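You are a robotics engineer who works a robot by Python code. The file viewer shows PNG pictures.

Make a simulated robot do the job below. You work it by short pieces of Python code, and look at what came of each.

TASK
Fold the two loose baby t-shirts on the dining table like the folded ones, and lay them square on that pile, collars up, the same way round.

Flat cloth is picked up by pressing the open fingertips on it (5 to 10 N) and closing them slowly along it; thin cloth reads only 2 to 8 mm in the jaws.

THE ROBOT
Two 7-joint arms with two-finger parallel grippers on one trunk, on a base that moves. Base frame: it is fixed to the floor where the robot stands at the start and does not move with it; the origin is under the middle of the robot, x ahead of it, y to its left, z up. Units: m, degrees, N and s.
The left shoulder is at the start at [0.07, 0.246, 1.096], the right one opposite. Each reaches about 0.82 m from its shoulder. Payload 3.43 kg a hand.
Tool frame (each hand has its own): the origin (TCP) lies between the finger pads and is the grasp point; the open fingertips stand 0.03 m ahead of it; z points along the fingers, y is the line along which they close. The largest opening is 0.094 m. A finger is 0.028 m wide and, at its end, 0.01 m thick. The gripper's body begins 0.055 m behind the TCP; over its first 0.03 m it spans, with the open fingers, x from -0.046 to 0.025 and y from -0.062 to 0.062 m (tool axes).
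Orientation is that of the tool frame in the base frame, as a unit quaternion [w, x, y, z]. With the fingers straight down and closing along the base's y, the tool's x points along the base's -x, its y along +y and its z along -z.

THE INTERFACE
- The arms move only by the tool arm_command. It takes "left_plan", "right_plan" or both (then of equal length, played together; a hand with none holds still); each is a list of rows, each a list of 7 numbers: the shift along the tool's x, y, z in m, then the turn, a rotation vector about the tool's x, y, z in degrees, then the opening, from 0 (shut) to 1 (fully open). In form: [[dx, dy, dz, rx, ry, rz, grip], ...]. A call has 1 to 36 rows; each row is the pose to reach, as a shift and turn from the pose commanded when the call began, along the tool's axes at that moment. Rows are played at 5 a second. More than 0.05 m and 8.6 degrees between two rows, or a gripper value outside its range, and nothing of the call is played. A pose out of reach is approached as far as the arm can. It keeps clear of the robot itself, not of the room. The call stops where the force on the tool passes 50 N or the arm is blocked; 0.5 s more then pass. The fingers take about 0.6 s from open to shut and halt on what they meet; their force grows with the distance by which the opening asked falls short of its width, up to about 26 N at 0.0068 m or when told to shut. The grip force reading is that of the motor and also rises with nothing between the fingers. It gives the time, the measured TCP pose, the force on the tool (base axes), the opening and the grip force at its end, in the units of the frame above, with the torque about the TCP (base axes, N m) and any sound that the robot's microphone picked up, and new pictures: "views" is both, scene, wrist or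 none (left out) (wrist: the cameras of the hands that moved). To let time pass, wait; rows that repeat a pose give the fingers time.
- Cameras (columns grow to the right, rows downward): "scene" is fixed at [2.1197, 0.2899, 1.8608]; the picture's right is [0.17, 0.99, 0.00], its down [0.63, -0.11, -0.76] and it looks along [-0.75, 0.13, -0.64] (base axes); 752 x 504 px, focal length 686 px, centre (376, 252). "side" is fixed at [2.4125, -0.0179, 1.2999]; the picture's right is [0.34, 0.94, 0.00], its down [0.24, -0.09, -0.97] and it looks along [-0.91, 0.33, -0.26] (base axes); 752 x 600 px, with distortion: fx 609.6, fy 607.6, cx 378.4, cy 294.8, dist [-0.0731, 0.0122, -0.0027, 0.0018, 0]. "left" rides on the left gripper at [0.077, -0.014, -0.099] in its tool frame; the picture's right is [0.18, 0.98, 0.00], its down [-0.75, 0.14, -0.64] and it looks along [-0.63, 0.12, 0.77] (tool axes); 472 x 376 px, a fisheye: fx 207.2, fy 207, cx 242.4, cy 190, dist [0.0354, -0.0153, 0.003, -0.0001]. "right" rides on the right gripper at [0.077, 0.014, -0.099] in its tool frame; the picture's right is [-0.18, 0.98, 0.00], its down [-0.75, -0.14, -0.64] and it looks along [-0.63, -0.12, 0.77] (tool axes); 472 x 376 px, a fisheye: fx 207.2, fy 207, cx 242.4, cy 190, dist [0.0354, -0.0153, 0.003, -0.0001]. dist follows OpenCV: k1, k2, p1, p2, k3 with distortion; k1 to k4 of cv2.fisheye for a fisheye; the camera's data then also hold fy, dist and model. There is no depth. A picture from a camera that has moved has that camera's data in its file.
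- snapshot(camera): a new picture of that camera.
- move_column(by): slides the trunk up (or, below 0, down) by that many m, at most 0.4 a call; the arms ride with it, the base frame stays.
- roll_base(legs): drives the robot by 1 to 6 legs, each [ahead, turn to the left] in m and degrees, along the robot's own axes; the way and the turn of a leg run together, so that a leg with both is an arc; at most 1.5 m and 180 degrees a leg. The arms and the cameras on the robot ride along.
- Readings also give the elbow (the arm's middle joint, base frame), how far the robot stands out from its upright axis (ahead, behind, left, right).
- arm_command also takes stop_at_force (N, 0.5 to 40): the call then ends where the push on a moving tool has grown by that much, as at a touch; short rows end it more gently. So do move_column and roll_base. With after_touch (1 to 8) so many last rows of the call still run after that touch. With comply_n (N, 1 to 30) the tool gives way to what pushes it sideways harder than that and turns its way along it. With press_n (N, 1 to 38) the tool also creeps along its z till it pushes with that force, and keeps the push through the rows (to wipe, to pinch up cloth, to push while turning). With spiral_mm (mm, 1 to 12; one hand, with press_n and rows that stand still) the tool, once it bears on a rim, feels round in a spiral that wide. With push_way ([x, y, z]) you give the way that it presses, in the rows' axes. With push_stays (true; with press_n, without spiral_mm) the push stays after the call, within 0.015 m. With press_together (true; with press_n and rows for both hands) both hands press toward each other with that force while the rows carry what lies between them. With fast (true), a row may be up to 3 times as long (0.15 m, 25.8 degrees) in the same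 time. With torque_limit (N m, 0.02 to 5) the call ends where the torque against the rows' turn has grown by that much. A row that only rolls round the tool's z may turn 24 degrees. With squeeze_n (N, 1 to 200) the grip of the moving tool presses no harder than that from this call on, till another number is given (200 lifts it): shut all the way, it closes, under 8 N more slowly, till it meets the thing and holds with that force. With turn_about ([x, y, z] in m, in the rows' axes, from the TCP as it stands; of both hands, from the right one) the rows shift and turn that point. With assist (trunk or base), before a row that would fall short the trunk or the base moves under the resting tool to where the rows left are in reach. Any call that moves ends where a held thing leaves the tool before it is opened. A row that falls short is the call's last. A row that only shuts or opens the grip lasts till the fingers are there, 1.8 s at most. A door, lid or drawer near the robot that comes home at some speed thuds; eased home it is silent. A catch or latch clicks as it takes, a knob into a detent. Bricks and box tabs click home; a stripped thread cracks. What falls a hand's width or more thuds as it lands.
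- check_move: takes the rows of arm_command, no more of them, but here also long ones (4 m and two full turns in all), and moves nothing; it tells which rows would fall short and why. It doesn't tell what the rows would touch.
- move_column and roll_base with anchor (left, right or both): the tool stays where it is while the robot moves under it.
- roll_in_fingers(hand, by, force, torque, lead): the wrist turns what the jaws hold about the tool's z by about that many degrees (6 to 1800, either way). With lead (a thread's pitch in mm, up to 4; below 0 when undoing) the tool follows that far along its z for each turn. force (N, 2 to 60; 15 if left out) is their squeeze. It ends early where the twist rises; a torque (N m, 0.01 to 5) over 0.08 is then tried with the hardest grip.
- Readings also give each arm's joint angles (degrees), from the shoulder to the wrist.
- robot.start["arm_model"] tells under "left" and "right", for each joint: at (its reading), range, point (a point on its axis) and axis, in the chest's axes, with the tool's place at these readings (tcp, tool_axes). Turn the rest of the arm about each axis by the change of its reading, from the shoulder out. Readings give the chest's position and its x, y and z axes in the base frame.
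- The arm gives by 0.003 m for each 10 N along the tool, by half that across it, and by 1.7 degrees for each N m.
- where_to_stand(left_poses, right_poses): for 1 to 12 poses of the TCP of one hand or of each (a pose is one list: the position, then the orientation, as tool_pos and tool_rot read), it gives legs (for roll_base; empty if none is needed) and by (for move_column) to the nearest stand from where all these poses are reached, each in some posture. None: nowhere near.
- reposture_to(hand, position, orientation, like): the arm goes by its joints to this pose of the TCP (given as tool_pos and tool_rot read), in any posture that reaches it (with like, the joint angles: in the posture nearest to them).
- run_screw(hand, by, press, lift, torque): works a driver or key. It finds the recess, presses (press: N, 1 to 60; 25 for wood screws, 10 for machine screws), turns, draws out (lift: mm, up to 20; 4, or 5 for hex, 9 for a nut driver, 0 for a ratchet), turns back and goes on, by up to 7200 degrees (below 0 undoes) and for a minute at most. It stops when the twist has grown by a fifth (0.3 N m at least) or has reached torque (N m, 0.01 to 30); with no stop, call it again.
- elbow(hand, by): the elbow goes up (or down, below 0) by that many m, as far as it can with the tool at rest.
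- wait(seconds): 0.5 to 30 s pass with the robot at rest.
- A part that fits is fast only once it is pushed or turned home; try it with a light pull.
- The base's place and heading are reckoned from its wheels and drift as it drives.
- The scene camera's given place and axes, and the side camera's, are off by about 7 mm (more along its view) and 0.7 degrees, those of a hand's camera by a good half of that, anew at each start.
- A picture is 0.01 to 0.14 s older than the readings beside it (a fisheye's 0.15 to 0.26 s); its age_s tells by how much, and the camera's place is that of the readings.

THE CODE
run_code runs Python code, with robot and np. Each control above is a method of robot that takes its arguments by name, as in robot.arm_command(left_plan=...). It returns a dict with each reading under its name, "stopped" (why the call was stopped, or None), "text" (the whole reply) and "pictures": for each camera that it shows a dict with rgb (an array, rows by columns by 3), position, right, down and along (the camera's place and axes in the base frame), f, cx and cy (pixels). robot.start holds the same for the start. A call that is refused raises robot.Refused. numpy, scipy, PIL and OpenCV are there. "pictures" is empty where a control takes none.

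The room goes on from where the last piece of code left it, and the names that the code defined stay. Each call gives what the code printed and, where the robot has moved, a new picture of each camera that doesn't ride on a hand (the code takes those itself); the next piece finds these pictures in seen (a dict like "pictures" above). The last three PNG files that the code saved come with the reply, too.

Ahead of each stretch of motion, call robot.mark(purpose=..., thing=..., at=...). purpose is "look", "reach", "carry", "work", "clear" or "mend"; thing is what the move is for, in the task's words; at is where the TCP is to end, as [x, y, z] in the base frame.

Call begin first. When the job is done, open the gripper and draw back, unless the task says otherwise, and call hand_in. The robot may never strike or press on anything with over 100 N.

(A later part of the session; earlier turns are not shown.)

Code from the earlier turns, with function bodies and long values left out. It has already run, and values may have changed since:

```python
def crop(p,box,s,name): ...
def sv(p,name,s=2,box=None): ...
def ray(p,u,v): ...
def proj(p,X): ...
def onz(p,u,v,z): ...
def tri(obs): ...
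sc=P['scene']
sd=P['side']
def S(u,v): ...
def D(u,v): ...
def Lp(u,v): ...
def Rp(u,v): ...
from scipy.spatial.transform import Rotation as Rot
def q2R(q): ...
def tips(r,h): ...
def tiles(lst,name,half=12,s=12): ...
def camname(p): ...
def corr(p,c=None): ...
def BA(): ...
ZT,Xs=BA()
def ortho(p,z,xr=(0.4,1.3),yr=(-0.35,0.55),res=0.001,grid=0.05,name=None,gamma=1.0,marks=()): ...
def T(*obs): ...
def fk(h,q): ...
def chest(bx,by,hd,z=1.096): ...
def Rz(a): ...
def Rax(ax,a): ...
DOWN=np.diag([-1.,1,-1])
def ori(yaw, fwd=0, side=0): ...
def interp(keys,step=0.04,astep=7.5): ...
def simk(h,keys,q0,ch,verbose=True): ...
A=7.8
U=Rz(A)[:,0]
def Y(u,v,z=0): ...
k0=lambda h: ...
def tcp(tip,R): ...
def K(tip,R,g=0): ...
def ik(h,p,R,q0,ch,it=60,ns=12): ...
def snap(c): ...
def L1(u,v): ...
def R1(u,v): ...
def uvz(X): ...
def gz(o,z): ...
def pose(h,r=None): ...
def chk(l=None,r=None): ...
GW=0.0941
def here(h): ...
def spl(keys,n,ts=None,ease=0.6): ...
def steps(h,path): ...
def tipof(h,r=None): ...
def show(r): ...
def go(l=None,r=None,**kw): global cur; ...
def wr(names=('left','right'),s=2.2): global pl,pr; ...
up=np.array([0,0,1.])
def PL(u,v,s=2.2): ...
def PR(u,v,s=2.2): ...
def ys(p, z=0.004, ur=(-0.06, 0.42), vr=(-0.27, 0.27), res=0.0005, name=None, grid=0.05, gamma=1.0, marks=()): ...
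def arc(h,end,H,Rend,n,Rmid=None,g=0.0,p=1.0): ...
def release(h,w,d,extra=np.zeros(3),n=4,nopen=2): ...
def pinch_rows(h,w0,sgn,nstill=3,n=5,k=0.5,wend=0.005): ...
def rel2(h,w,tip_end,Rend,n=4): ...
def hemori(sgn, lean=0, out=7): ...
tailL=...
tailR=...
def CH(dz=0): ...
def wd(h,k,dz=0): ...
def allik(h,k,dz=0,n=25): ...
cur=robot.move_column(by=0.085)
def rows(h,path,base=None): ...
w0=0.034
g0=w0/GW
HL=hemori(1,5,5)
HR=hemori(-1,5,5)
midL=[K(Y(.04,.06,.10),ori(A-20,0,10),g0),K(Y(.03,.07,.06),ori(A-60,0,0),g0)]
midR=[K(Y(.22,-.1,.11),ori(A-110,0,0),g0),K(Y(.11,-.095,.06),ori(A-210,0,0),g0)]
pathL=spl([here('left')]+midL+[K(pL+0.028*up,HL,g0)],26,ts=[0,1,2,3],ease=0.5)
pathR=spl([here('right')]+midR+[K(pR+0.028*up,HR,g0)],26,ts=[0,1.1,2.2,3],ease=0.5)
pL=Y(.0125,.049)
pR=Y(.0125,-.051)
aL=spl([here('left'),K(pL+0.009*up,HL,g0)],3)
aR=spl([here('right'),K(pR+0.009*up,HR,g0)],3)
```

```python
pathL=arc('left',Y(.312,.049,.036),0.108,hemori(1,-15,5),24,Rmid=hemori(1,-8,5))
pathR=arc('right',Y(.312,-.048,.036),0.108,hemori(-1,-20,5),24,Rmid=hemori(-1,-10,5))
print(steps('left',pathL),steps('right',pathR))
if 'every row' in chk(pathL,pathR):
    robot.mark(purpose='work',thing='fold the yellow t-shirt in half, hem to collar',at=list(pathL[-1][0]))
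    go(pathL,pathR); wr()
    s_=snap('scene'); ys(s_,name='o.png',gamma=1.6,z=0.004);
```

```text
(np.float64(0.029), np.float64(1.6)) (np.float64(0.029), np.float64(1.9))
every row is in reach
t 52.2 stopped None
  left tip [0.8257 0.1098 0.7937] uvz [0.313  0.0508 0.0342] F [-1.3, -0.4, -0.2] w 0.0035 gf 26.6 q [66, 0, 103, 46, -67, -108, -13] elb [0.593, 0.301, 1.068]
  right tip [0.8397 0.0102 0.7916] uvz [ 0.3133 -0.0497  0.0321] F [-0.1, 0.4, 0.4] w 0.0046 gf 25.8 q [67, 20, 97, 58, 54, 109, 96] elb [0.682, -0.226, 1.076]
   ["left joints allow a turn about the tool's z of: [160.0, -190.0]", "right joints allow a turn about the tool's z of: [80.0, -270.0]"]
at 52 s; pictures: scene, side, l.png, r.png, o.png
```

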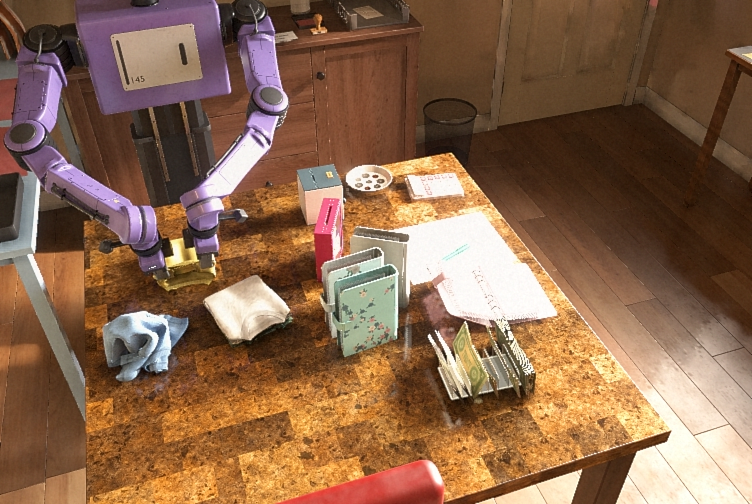

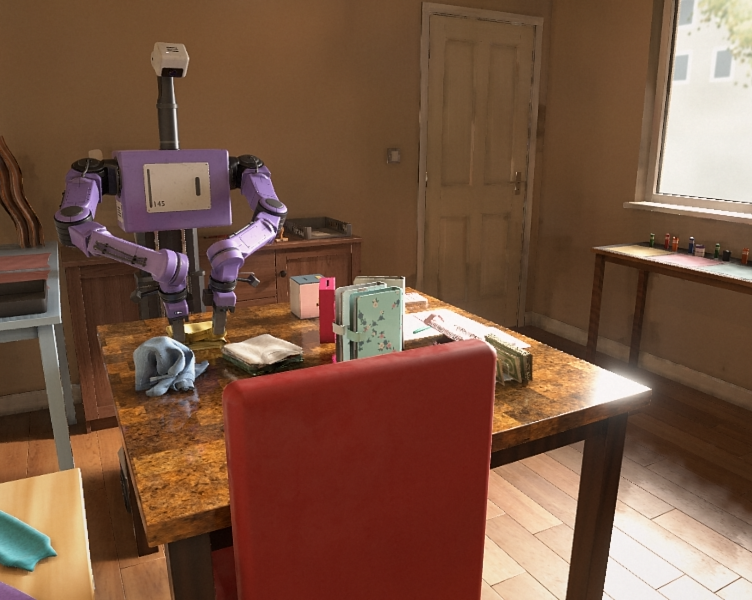

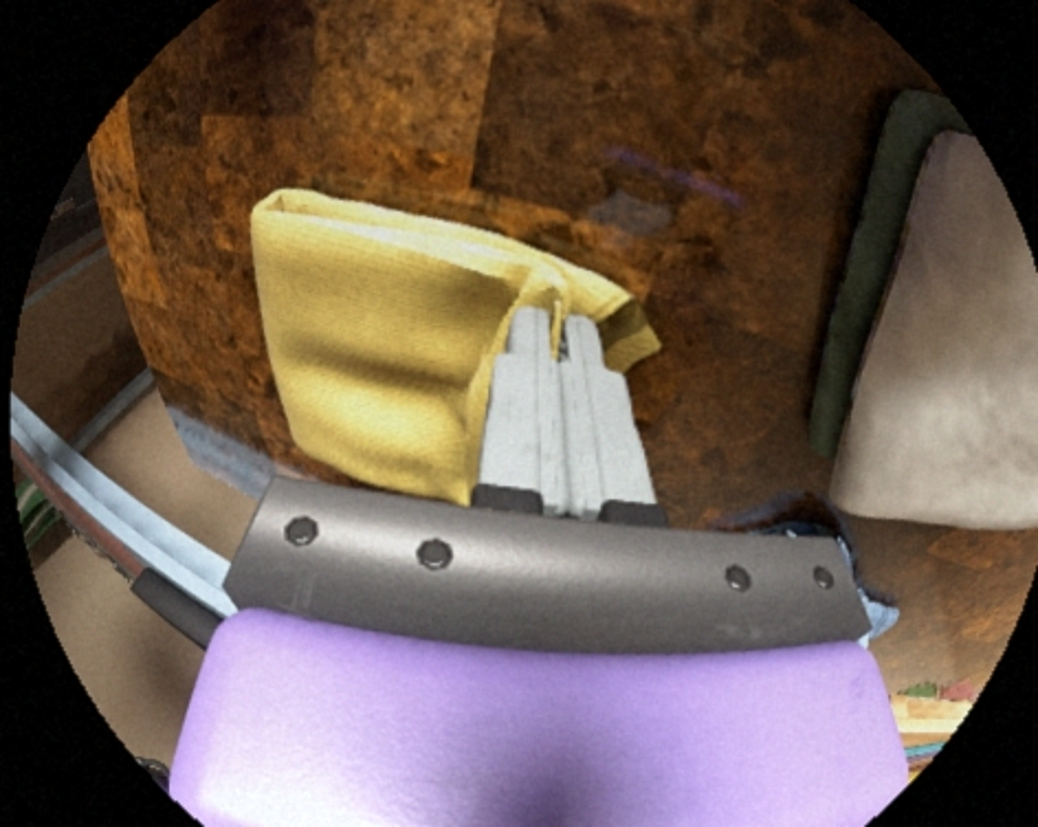

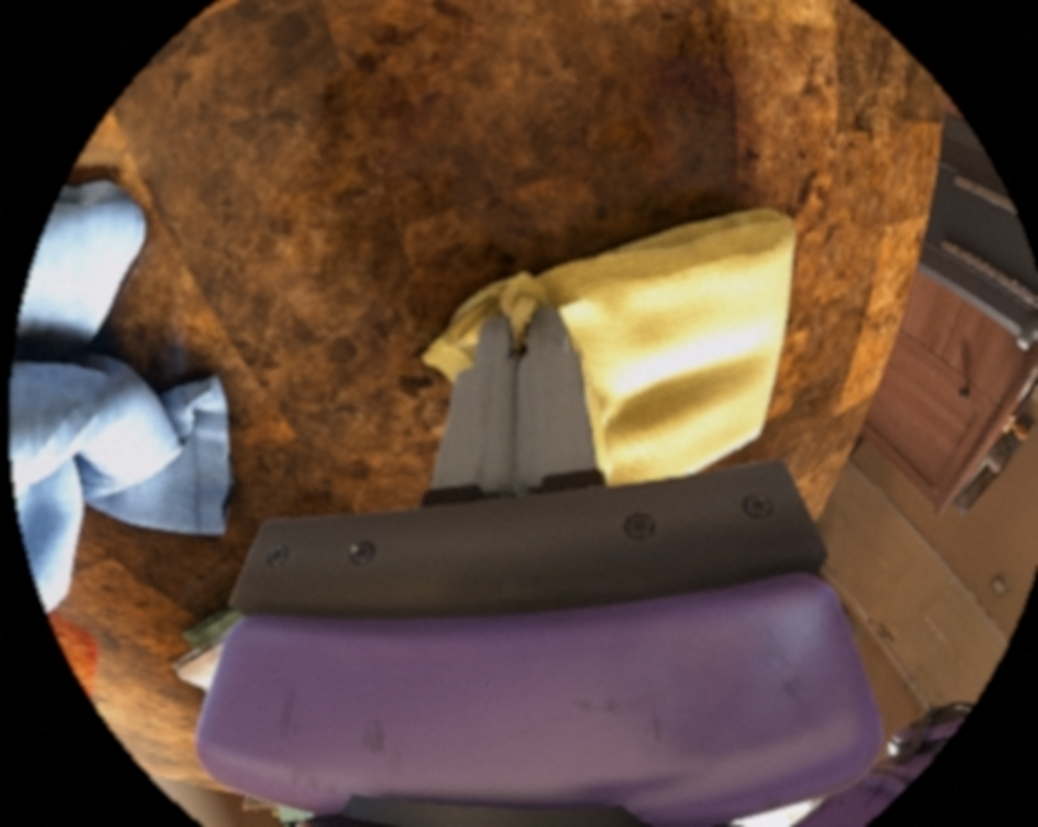

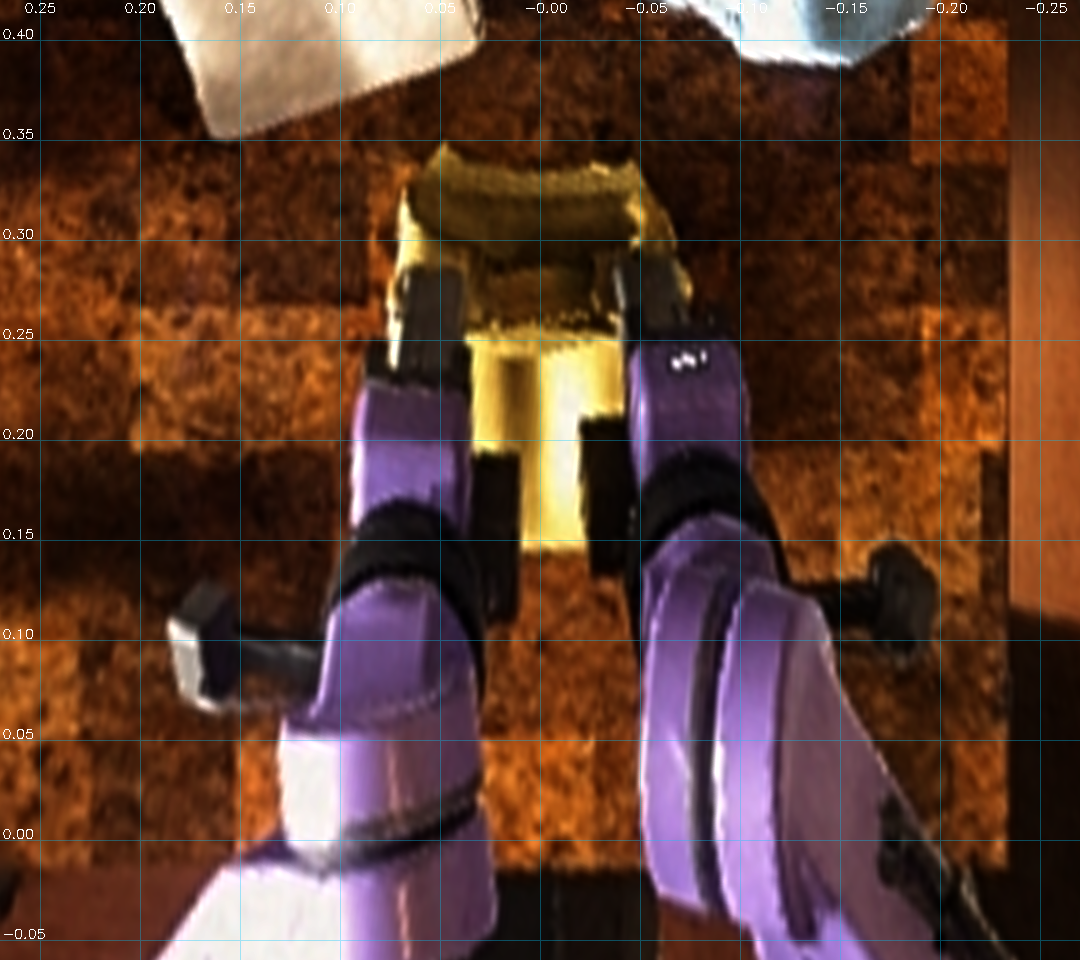

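```python
for n,o,z in [('foldL',PL(252,215),0.015),('foldL2',PL(275,380),0.015),('collarL',PL(661,350),0.003),('shoulderL',PL(634,297),0.012),('foldR',PR(796,230),0.015),('foldR2',PR(765,420),0.015),('collarR',PR(422,358),0.008),('sideR',PR(700,220),0.005),('sideL',PL(350,198),0.005)]: print(n,uvz(gz(o,ZT+z)))
for n,o,z in [('green nl',PL(900,95),0.008),('green nr',PL(810,445),0.008),('beige nl',PL(935,133),0.028),('beige nr',PL(831,503),0.028)]: print(n,gz(o,ZT+z).round(3))
sv(pl,'l.png',6,(100,70,320,240)); sv(pr,'r.png',6,(180,80,380,230)); sd_=snap('side'); sv(sd_,'b.png',11,(140,295,310,380))
```

```text
foldL [0.1711 0.0647 0.015 ]
foldL2 [ 0.1663 -0.036   0.015 ]
collarL [0.3565 0.0482 0.003 ]
shoulderL [0.3387 0.0703 0.012 ]
foldR [ 0.1705 -0.0543  0.015 ]
foldR2 [0.1683 0.0762 0.015 ]
collarR [ 0.3491 -0.049   0.008 ]
sideR [ 0.2225 -0.0662  0.005 ]
sideL [0.22   0.0762 0.005 ]
green nl [0.891 0.238 0.767]
green nr [0.948 0.109 0.767]
beige nl [0.897 0.231 0.787]
beige nr [0.964 0.102 0.787]
at 52 s; pictures: l.png, r.png, b.png
```

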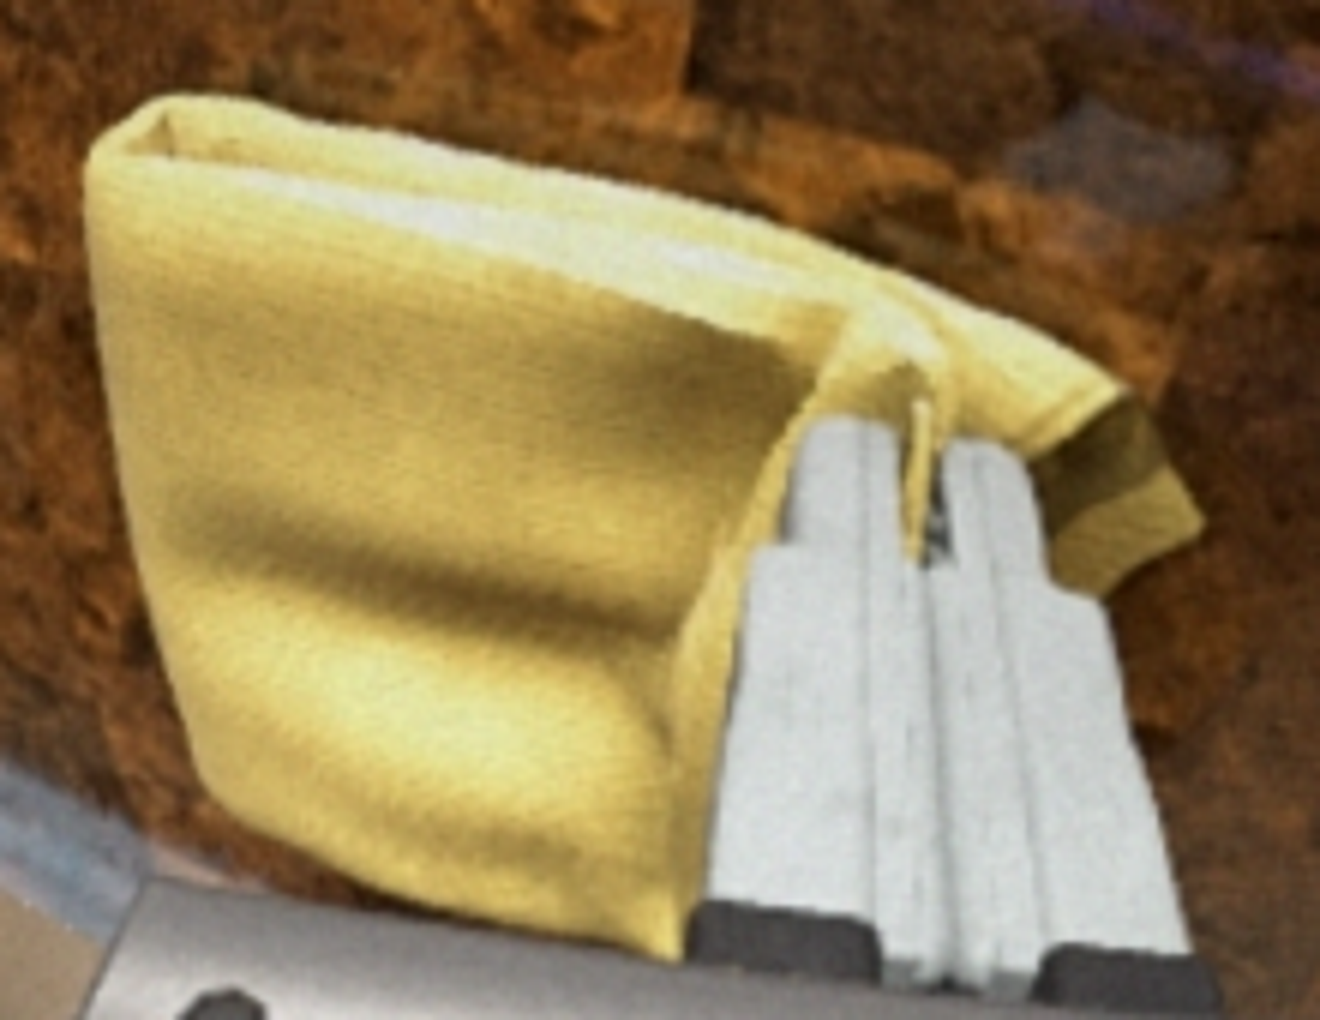

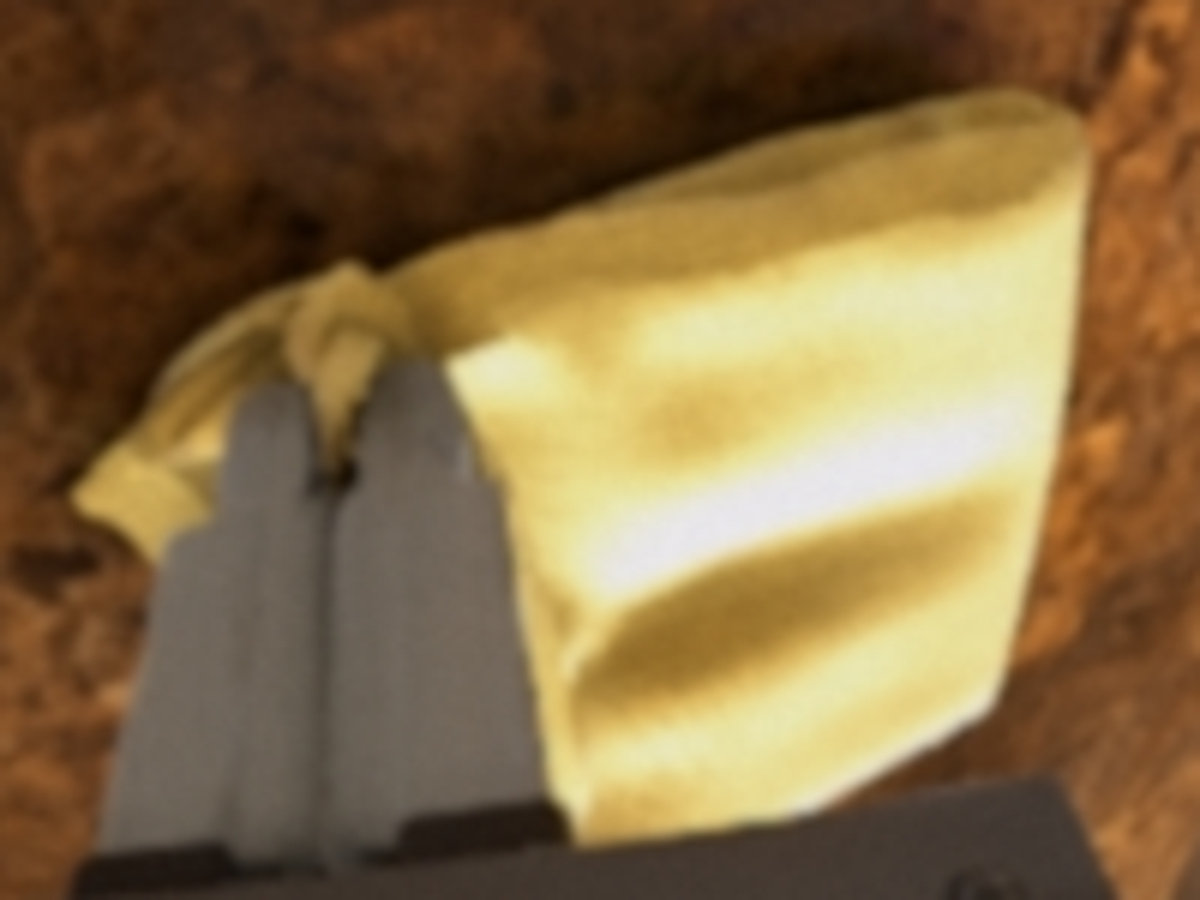

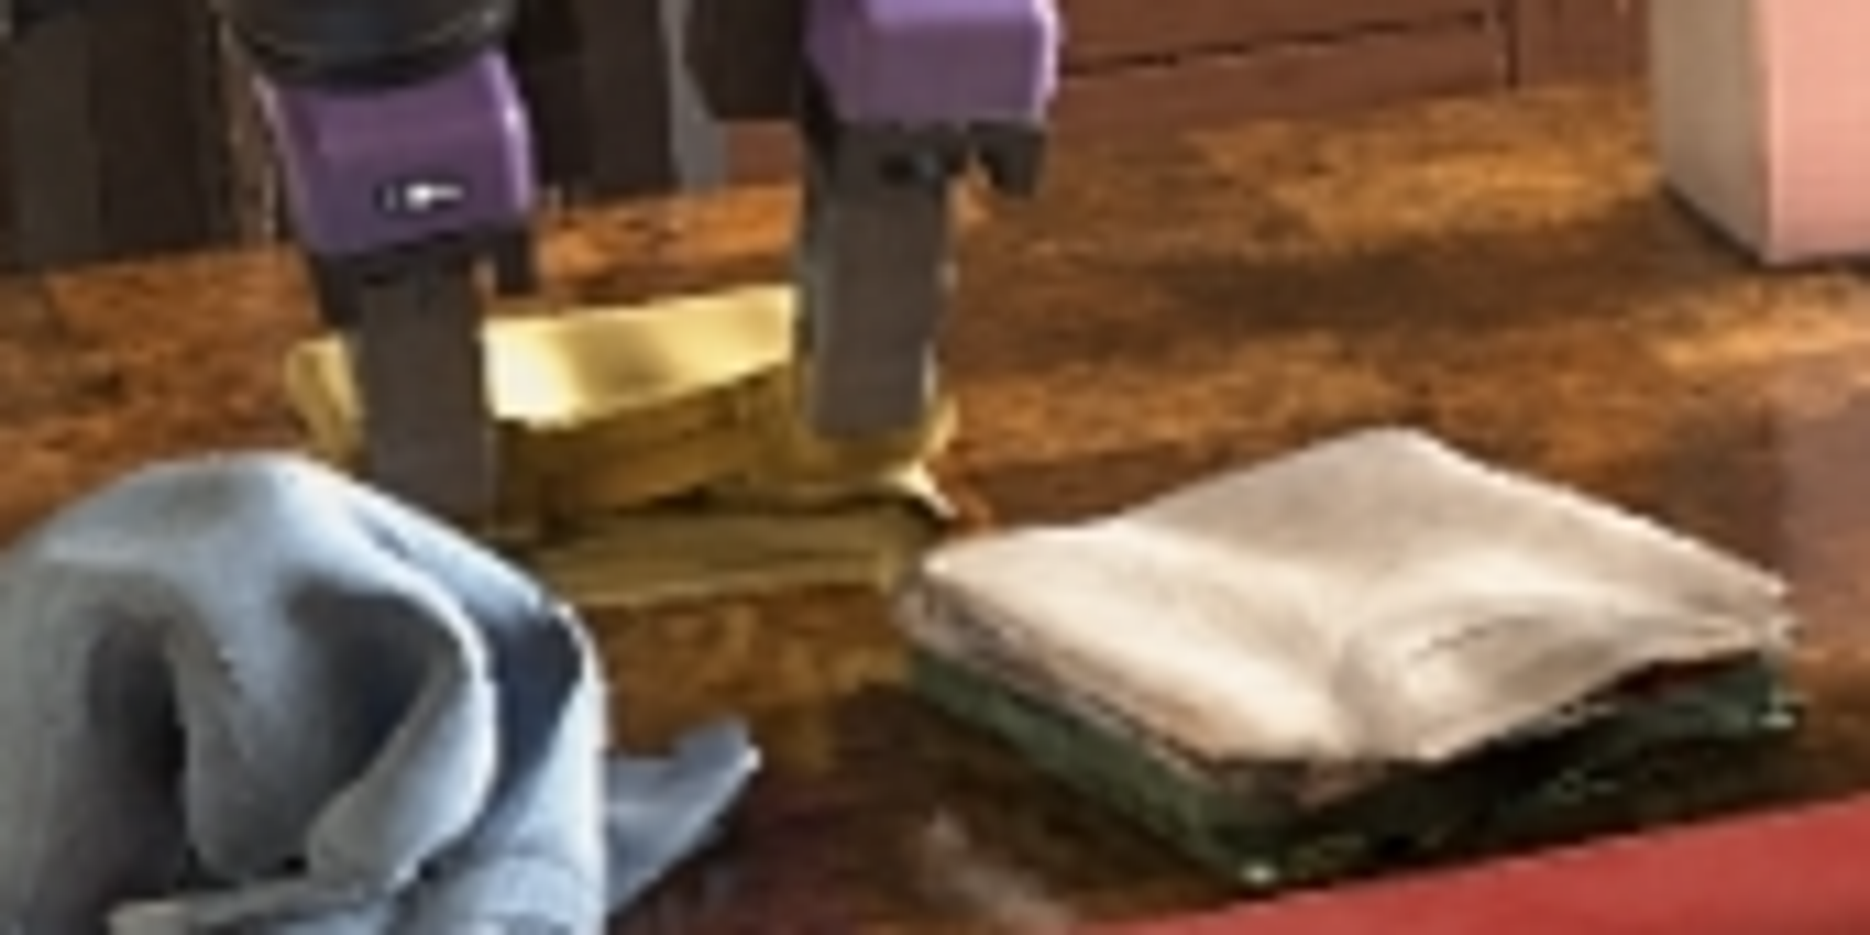

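```python
def S10(u,v): return (sc,195+u/10,265+v/10)
def D12(u,v): return (sd,210+u/12,322+v/12)
PU=Rz(24.5)[:,0]; PV=Rz(24.5)[:,1]; PO=np.array([0.92,0.173,0])
def puv(X): X=np.array(X); return np.round([(X-PO)@PU,(X-PO)@PV,X[2]-ZT],4)
for n,obs in [('collarL',[S10(892,570),D12(1078,385)]),('collarR',[S10(557,753),D12(712,505)]),('shL',[S10(950,455),D12(1110,322)]),('shR',[S10(335,742),D12(480,505)]),('hemR',[S10(385,790),D12(590,548)]),('gR',[S10(385,825),D12(535,632)]),('gL',[S10(970,560),D12(1110,460)]),
   ('nl',[S10(610,100),D12(690,140),PL(940,133)]),('nr',[S10(85,365),D12(140,305),PL(835,508)]),('neck front',[S10(700,500),D12(800,352)])]:
    X,e=T(*obs); print(n,puv(X),e)
for n,o,z in [('green nl',PL(897,97),0.008),('green nr',PL(809,440),0.008),('green mid',PL(850,240),0.008),('beige mid',PL(880,280),0.025)]: print(n,puv(gz(o,ZT+z)))
```

```text
collarL [0.1619 0.0438 0.0321] [0.0008, 0.0008]
collarR [ 0.1616 -0.0413  0.028 ] [0.0021, 0.0021]
shL [0.1375 0.0716 0.0322] [0.0001, 0.0001]
shR [ 0.1353 -0.0786  0.031 ] [0.0005, 0.0005]
hemR [ 0.1555 -0.0724  0.0278] [0.0041, 0.0041]
gR [ 0.1402 -0.0721  0.0047] [0.0006, 0.0006]
gL [0.1398 0.0706 0.0022] [0.0015, 0.0015]
nl [-0.0023  0.0628  0.0408] [0.0021, 0.0019, 0.0002]
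nr [ 0.0064 -0.0757  0.0385] [0.0012, 0.001, 0.0016]
neck front [0.1123 0.0173 0.0311] [0.0044, 0.0044]
green nl [-0.0002  0.0706  0.008 ]
green nr [-0.0019 -0.0668  0.008 ]
green mid [-0.0093  0.0208  0.008 ]
beige mid [-0.0031  0.0148  0.025 ]
at 52 s; pictures: none, as the robot has not moved
```

```python
def wipe(h,v,sgn):
    p,R=pose(h); g=0.02/GW
    R2=hemori(sgn,-6,5)
    k1=K(Y(.320,v,.030),R,0); k2=K(Y(.320,v,.030),R,g)
    return spl([here(h),k1],2)+[(k1[0],R,g*0.6),k2,k2]+spl([k2,K(Y(.345,v,.028),hemori(sgn,-8,5),g),K(Y(.36,v,.03),R2,g),K(Y(.355,v*1.2,.07),hemori(sgn,0,5),g)],10,ts=[0,1,1.6,2.6],ease=0.3)
pathL=wipe('left',.05,1); pathR=wipe('right',-.049,-1)
print(steps('left',pathL),steps('right',pathR))
if 'every row' in chk(pathL,pathR):
    robot.mark(purpose='work',thing='lay the hem of the yellow t-shirt flat and let go',at=list(pathL[-1][0]))
    go(pathL,pathR); wr()
    sd_=snap('side'); sv(sd_,'b.png',8,(140,295,310,380))
```

```text
(np.float64(0.012), np.float64(2.1)) (np.float64(0.012), np.float64(3.6))
every row is in reach
t 61.1 stopped None
  left tip [0.8659 0.1245 0.8294] uvz [0.3548 0.0599 0.0699] F [-0.2, 0.0, -0.2] w 0.0203 gf 0.1 q [68, 8, 102, 60, -79, -100, -11] elb [0.592, 0.34, 1.079]
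  right tip [0.8827 0.0071 0.829 ] uvz [ 0.3555 -0.0587  0.0695] F [0.1, -0.2, 0.2] w 0.0203 gf 0.1 q [68, 29, 100, 76, 46, 98, 109] elb [0.679, -0.273, 1.088]
   ["left joints allow a turn about the tool's z of: [160.0, -180.0]", "right joints allow a turn about the tool's z of: [90.0, -290.0]"]
at 61 s; pictures: scene, side, l.png, r.png, b.png
```

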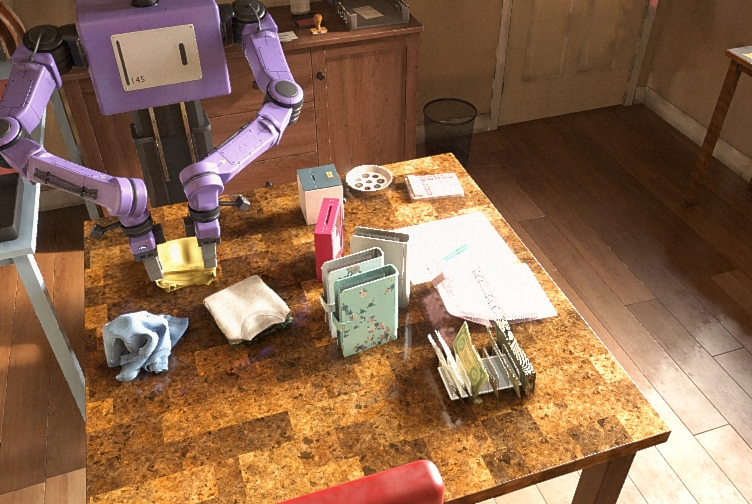

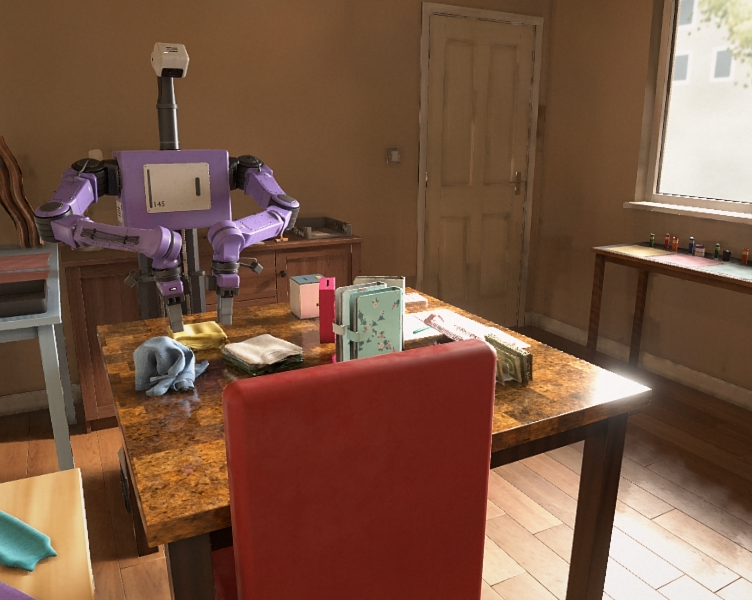

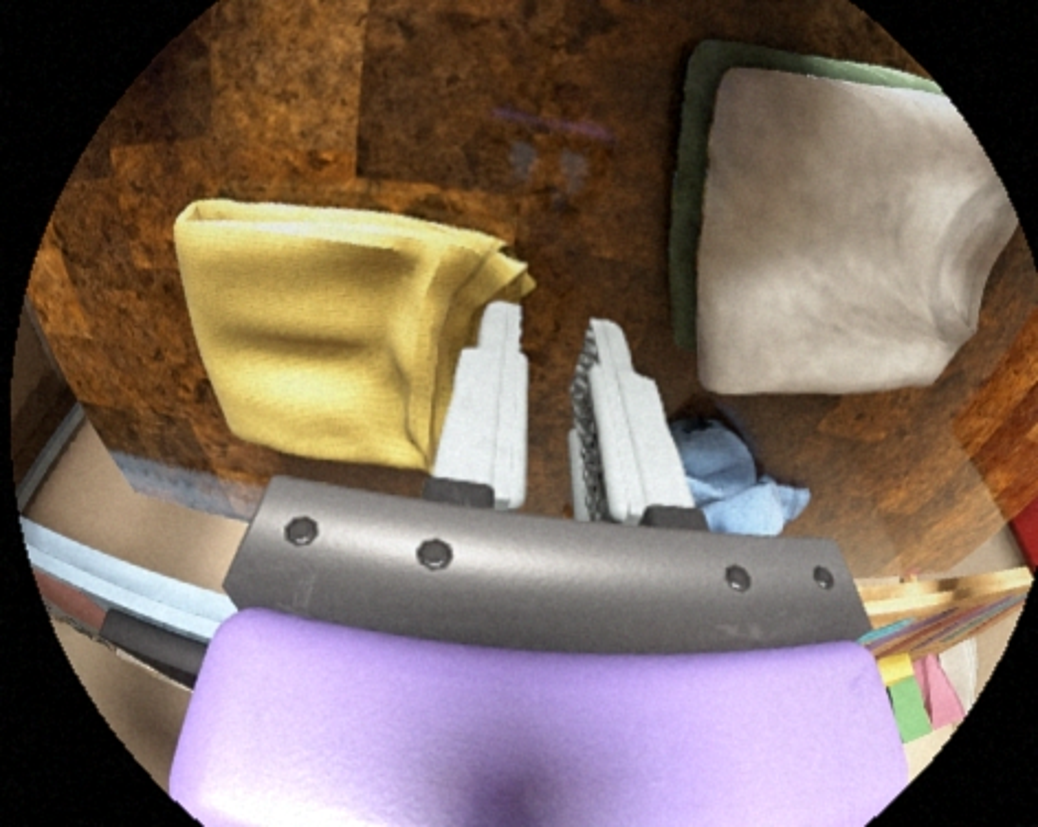

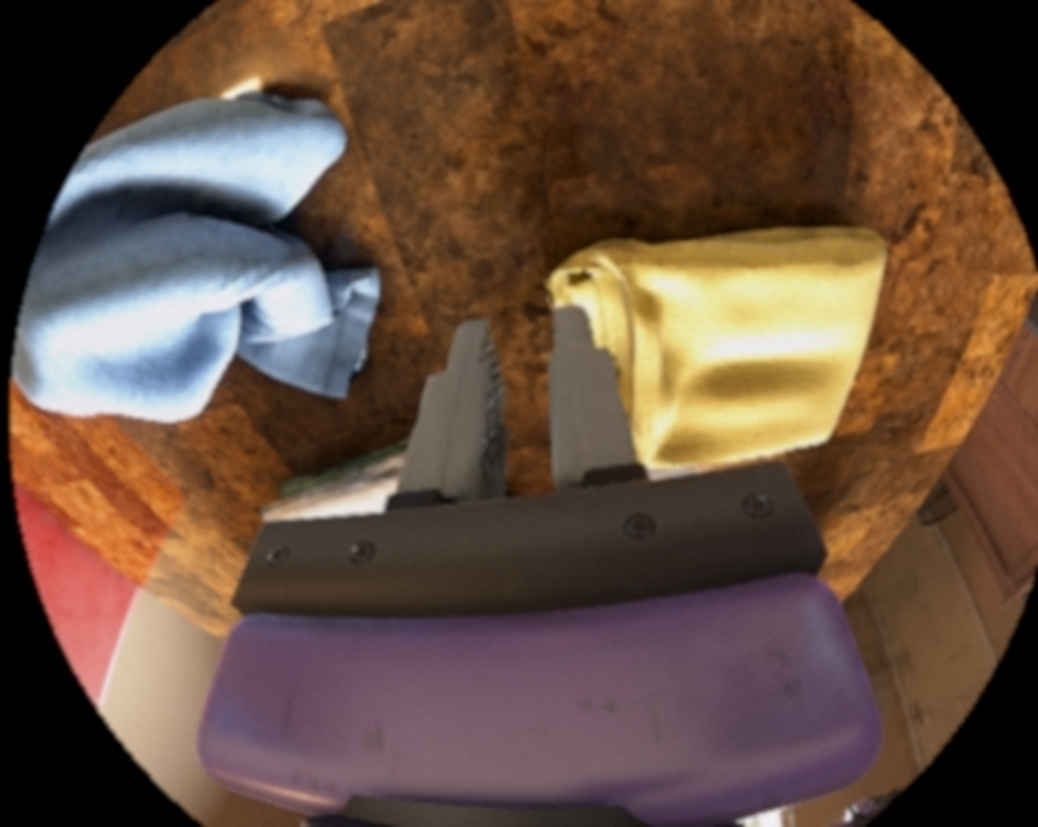

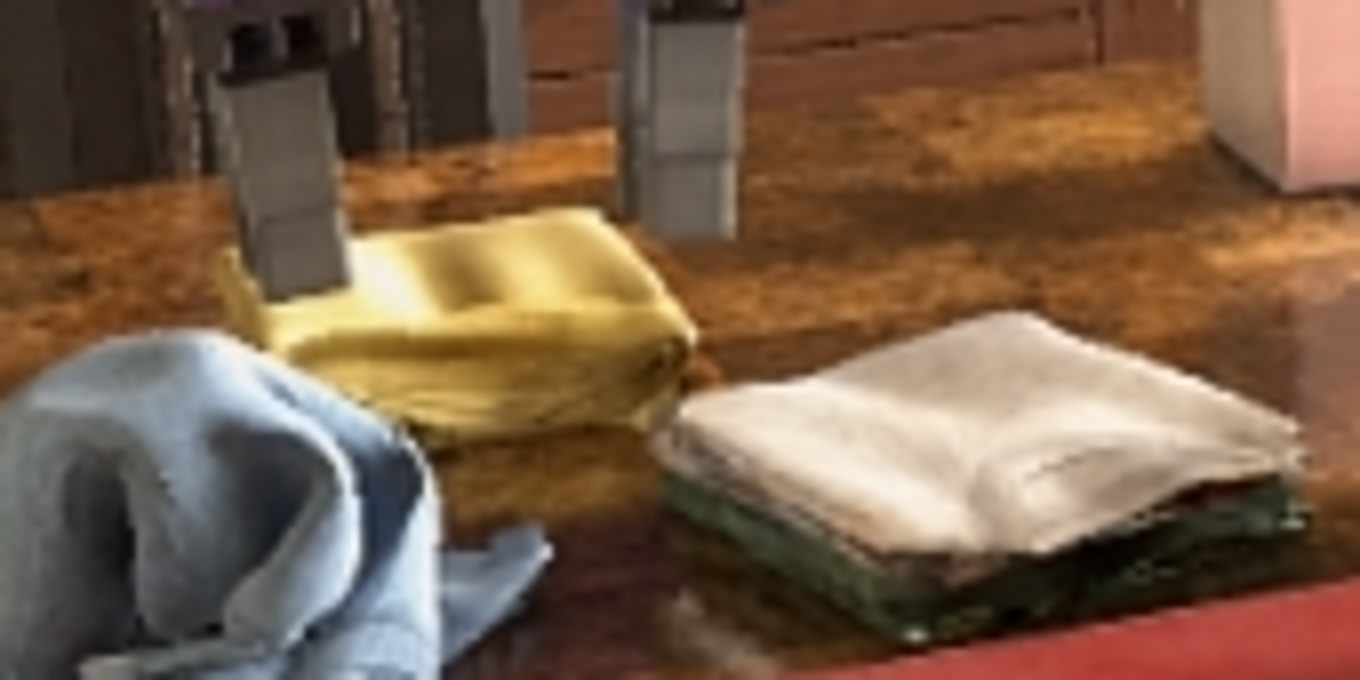

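```python
for n,o,z in [('foldL',PL(174,225),0.018),('foldmid',PL(198,345),0.018),('foldRr',PL(228,428),0.018),('collarL',PL(537,286),0.003),('hemL',PL(509,246),0.025),('foldR',PR(888,250),0.018),('foldR2',PR(832,440),0.018),('sideR',PR(800,228),0.005),('sideL',PL(260,200),0.005)]: print(n,uvz(gz(o,ZT+z)))
s_=snap('scene'); sv(s_,'a.png',12,(140,225,240,300))
print(uvz(T(PL(180,215),PR(830,445),(s_,205.5,236.5))[0]))
def eori(yaw,lean,flip=False):
    # closing along the heading 'yaw'; fingers lean toward it; camera to the right (flip: to the left)
    return Rz(yaw)@Rax([0,1,0],-lean)@Rz(-90 if flip else 90)@DOWN
def PP(pu,pv,z): return PO+pu*PU+pv*PV+np.array([0,0,ZT+z])
Lpark=K([0.66,0.27,0.94],hemori(1,0,0),0.3)
keysR=[K(Y(.25,-.03,.08),eori(A,5)),K(Y(.19,0,.04),eori(A,10)),K(Y(.19,0,.005),eori(A,10)),K(Y(.3,0,.15),eori(A,0)),K(Y(.31,0.01,.22),eori(A+30,0)),K(Y(.32,0.02,.23),eori(A+110,0)),K(PP(-.02,-.03,.23),eori(24.5,10,True)),K(PP(.11,0,.20),eori(24.5,45,True)),K(PP(.06,0,.15),eori(24.5,55,True)),K(PP(.015,0,.055),eori(24.5,65,True)),K(PP(-.04,0,.08),eori(24.5,60,True))]
chk([Lpark]*len(keysR),keysR)
print([wd('right',k) for k in keysR])
q=simk('right',[here('right')]+keysR,cur['right_joint angles'],CH())
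```

```text
foldL [0.1775 0.0701 0.018 ]
foldmid [ 0.173  -0.0031  0.018 ]
foldRr [ 0.1737 -0.0711  0.018 ]
collarL [0.3563 0.0492 0.003 ]
hemL [0.34   0.0763 0.025 ]
foldR [ 0.1774 -0.0581  0.018 ]
foldR2 [0.1745 0.0817 0.018 ]
sideR [ 0.2246 -0.065   0.005 ]
sideL [0.222  0.0779 0.005 ]
[0.1849 0.0721 0.0245]
every row is in reach
[0.427, 0.392, 0.408, 0.487, 0.498, 0.512, 0.57, 0.592, 0.536, 0.53, 0.471]
r [0.772 0.021 0.869] err 0.000 [ 70.  35.  92. 105.  36. 101. 132.] elb [ 0.67 -0.3   1.1 ] wr [0.76 0.02 1.06]
r [0.706 0.042 0.829] err 0.000 [ 57.  33.  94. 114.  16. 105. 140.] elb [ 0.65 -0.3   1.04] wr [0.67 0.04 1.02]
r [0.706 0.042 0.794] err 0.000 [ 51.  32.  96. 110.  12. 103. 139.] elb [ 0.64 -0.29  1.02] wr [0.67 0.04 0.98]
r [0.82  0.058 0.939] err 0.000 [ 78.  25.  97.  89.  42. 112. 119.] elb [ 0.69 -0.25  1.13] wr [0.82 0.06 1.13]
r [0.828 0.069 1.009] err 0.000 [ 95.  23.  87.  86.  60. 108.  90.] elb [ 0.7  -0.24  1.2 ] wr [0.83 0.07 1.2 ]
r [0.837 0.08  1.019] err 0.000 [104.  19.  76.  82.  73. 100.  11.] elb [ 0.7  -0.22  1.24] wr [0.84 0.08 1.21]
r [0.91  0.135 1.019] err 0.000 [100.   7.  78.  60.  70.  93. -80.] elb [ 0.7  -0.16  1.22] wr [0.88 0.12 1.21]
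r [1.001 0.21  0.981] err 0.000 [ 87.  -1.  82.  49.  44.  56. -54.] elb [ 0.69 -0.12  1.16] wr [0.88 0.15 1.12]
r [0.952 0.188 0.927] err 0.000 [ 82.  10.  77.  74.  14.  56. -24.] elb [ 0.7  -0.18  1.13] wr [0.81 0.12 1.04]
r [0.909 0.168 0.827] err 0.000 [ 66.  13.  74.  76. -22.  59.  -3.] elb [ 0.68 -0.19  1.06] wr [0.75 0.1  0.91]
r [0.86  0.146 0.854] err 0.000 [ 70.  20.  74.  94. -17.  70. -12.] elb [ 0.68 -0.23  1.08] wr [0.71 0.08 0.95]
at 61 s; pictures: scene, side, a.png
```

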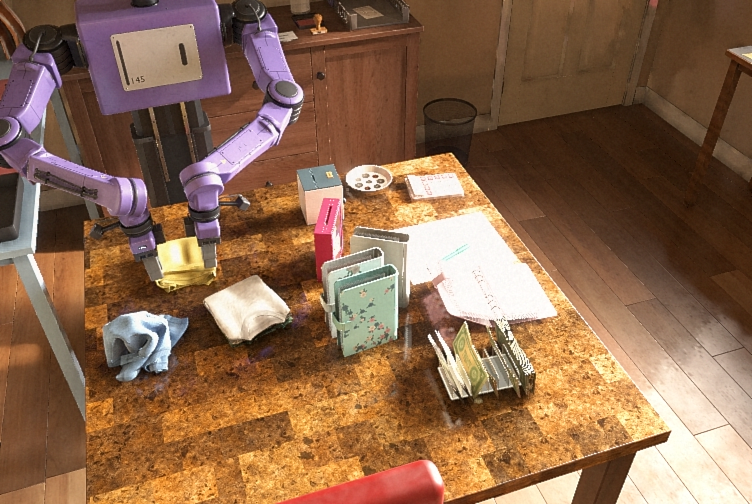

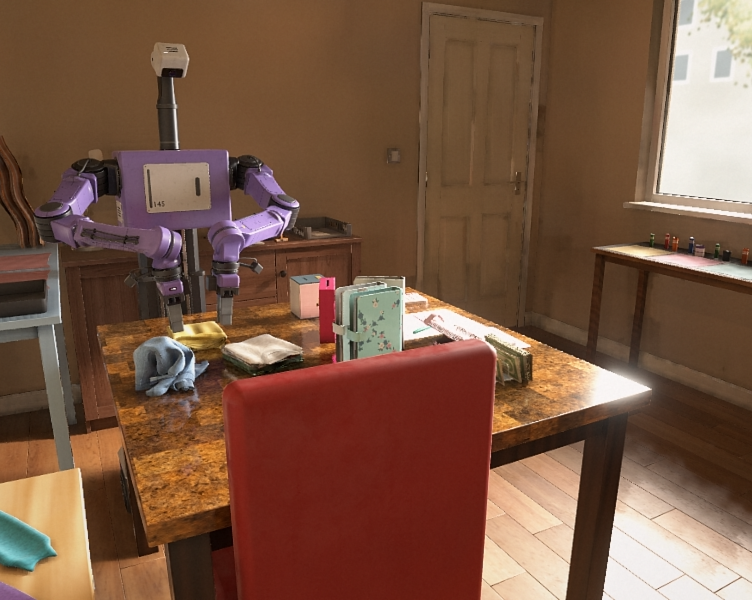

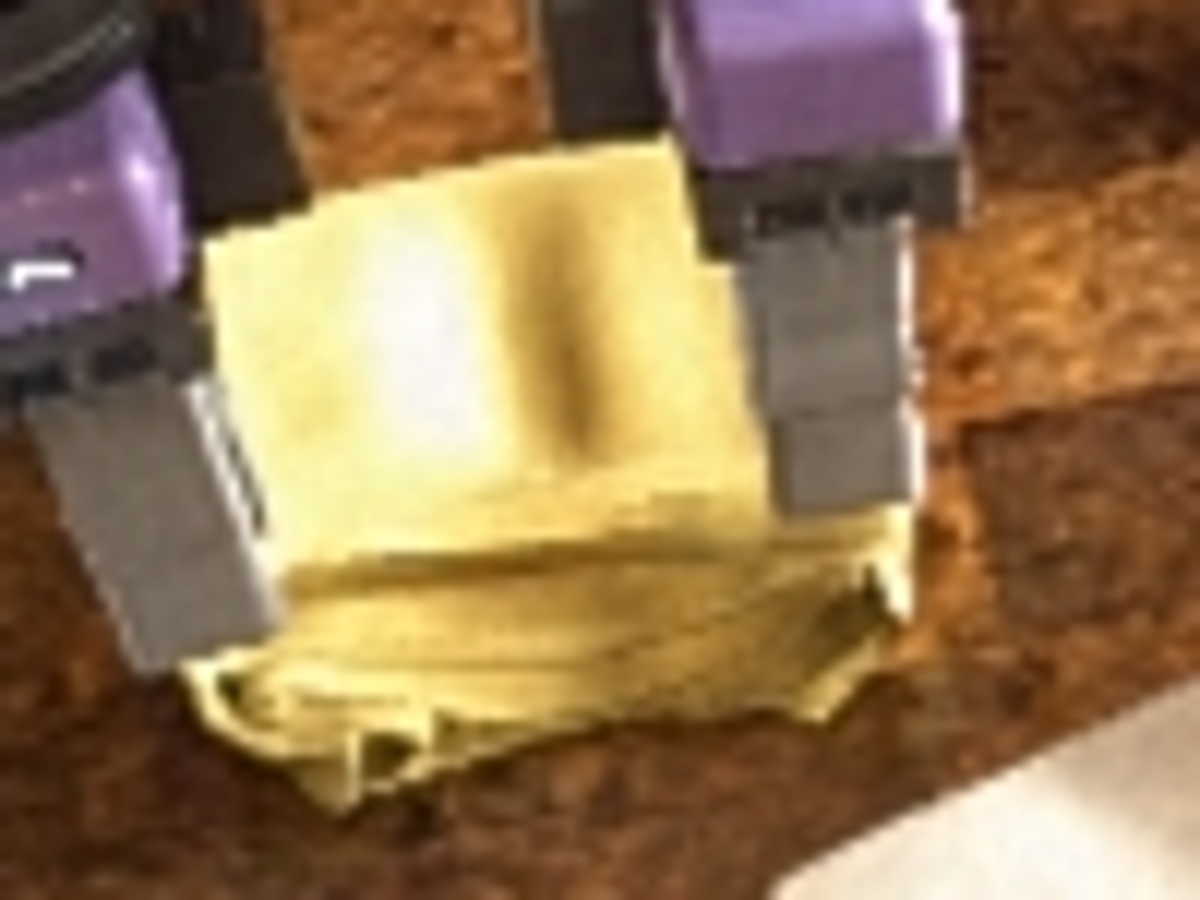

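```python
w0=0.046; g0=w0/GW; RE=eori(A,9); pR=Y(.193,.006)
pathR=spl([here('right'),K(Y(.25,-.02,.07),eori(A,5),g0),K(pR+0.038*up,RE,g0)],12)
pathL=spl([here('left'),K([0.78,0.2,0.90],hemori(1,0,2),0.3),Lpark],12)
print(steps('left',pathL),steps('right',pathR))
if 'every row' in chk(pathL,pathR):
    robot.mark(purpose='reach',thing='fold edge of the folded yellow t-shirt',at=list(tcp(pR,RE)))
    go(pathL,pathR); wr()
```

```text
(np.float64(0.036), np.float64(0.7)) (np.float64(0.024), np.float64(1.5))
every row is in reach
t 64.0 stopped None
  left tip [0.6605 0.2707 0.9402] uvz [0.1712 0.2326 0.1807] F [0.5, -0.1, -0.1] w 0.0294 gf 0.1 q [76, 58, 101, 127, -59, -114, 13] elb [0.456, 0.538, 1.143]
  right tip [0.7126 0.0494 0.7984] uvz [0.1927 0.0063 0.0389] F [0.8, -0.5, 0.6] w 0.0458 gf 0.0 q [62, 31, 90, 112, 22, 102, 142] elb [0.661, -0.287, 1.056]
   ["left joints allow a turn about the tool's z of: [210.0, -170.0]", "right joints allow a turn about the tool's z of: [100.0, -350.0]"]
at 64 s; pictures: scene, side, l.png, r.png
```

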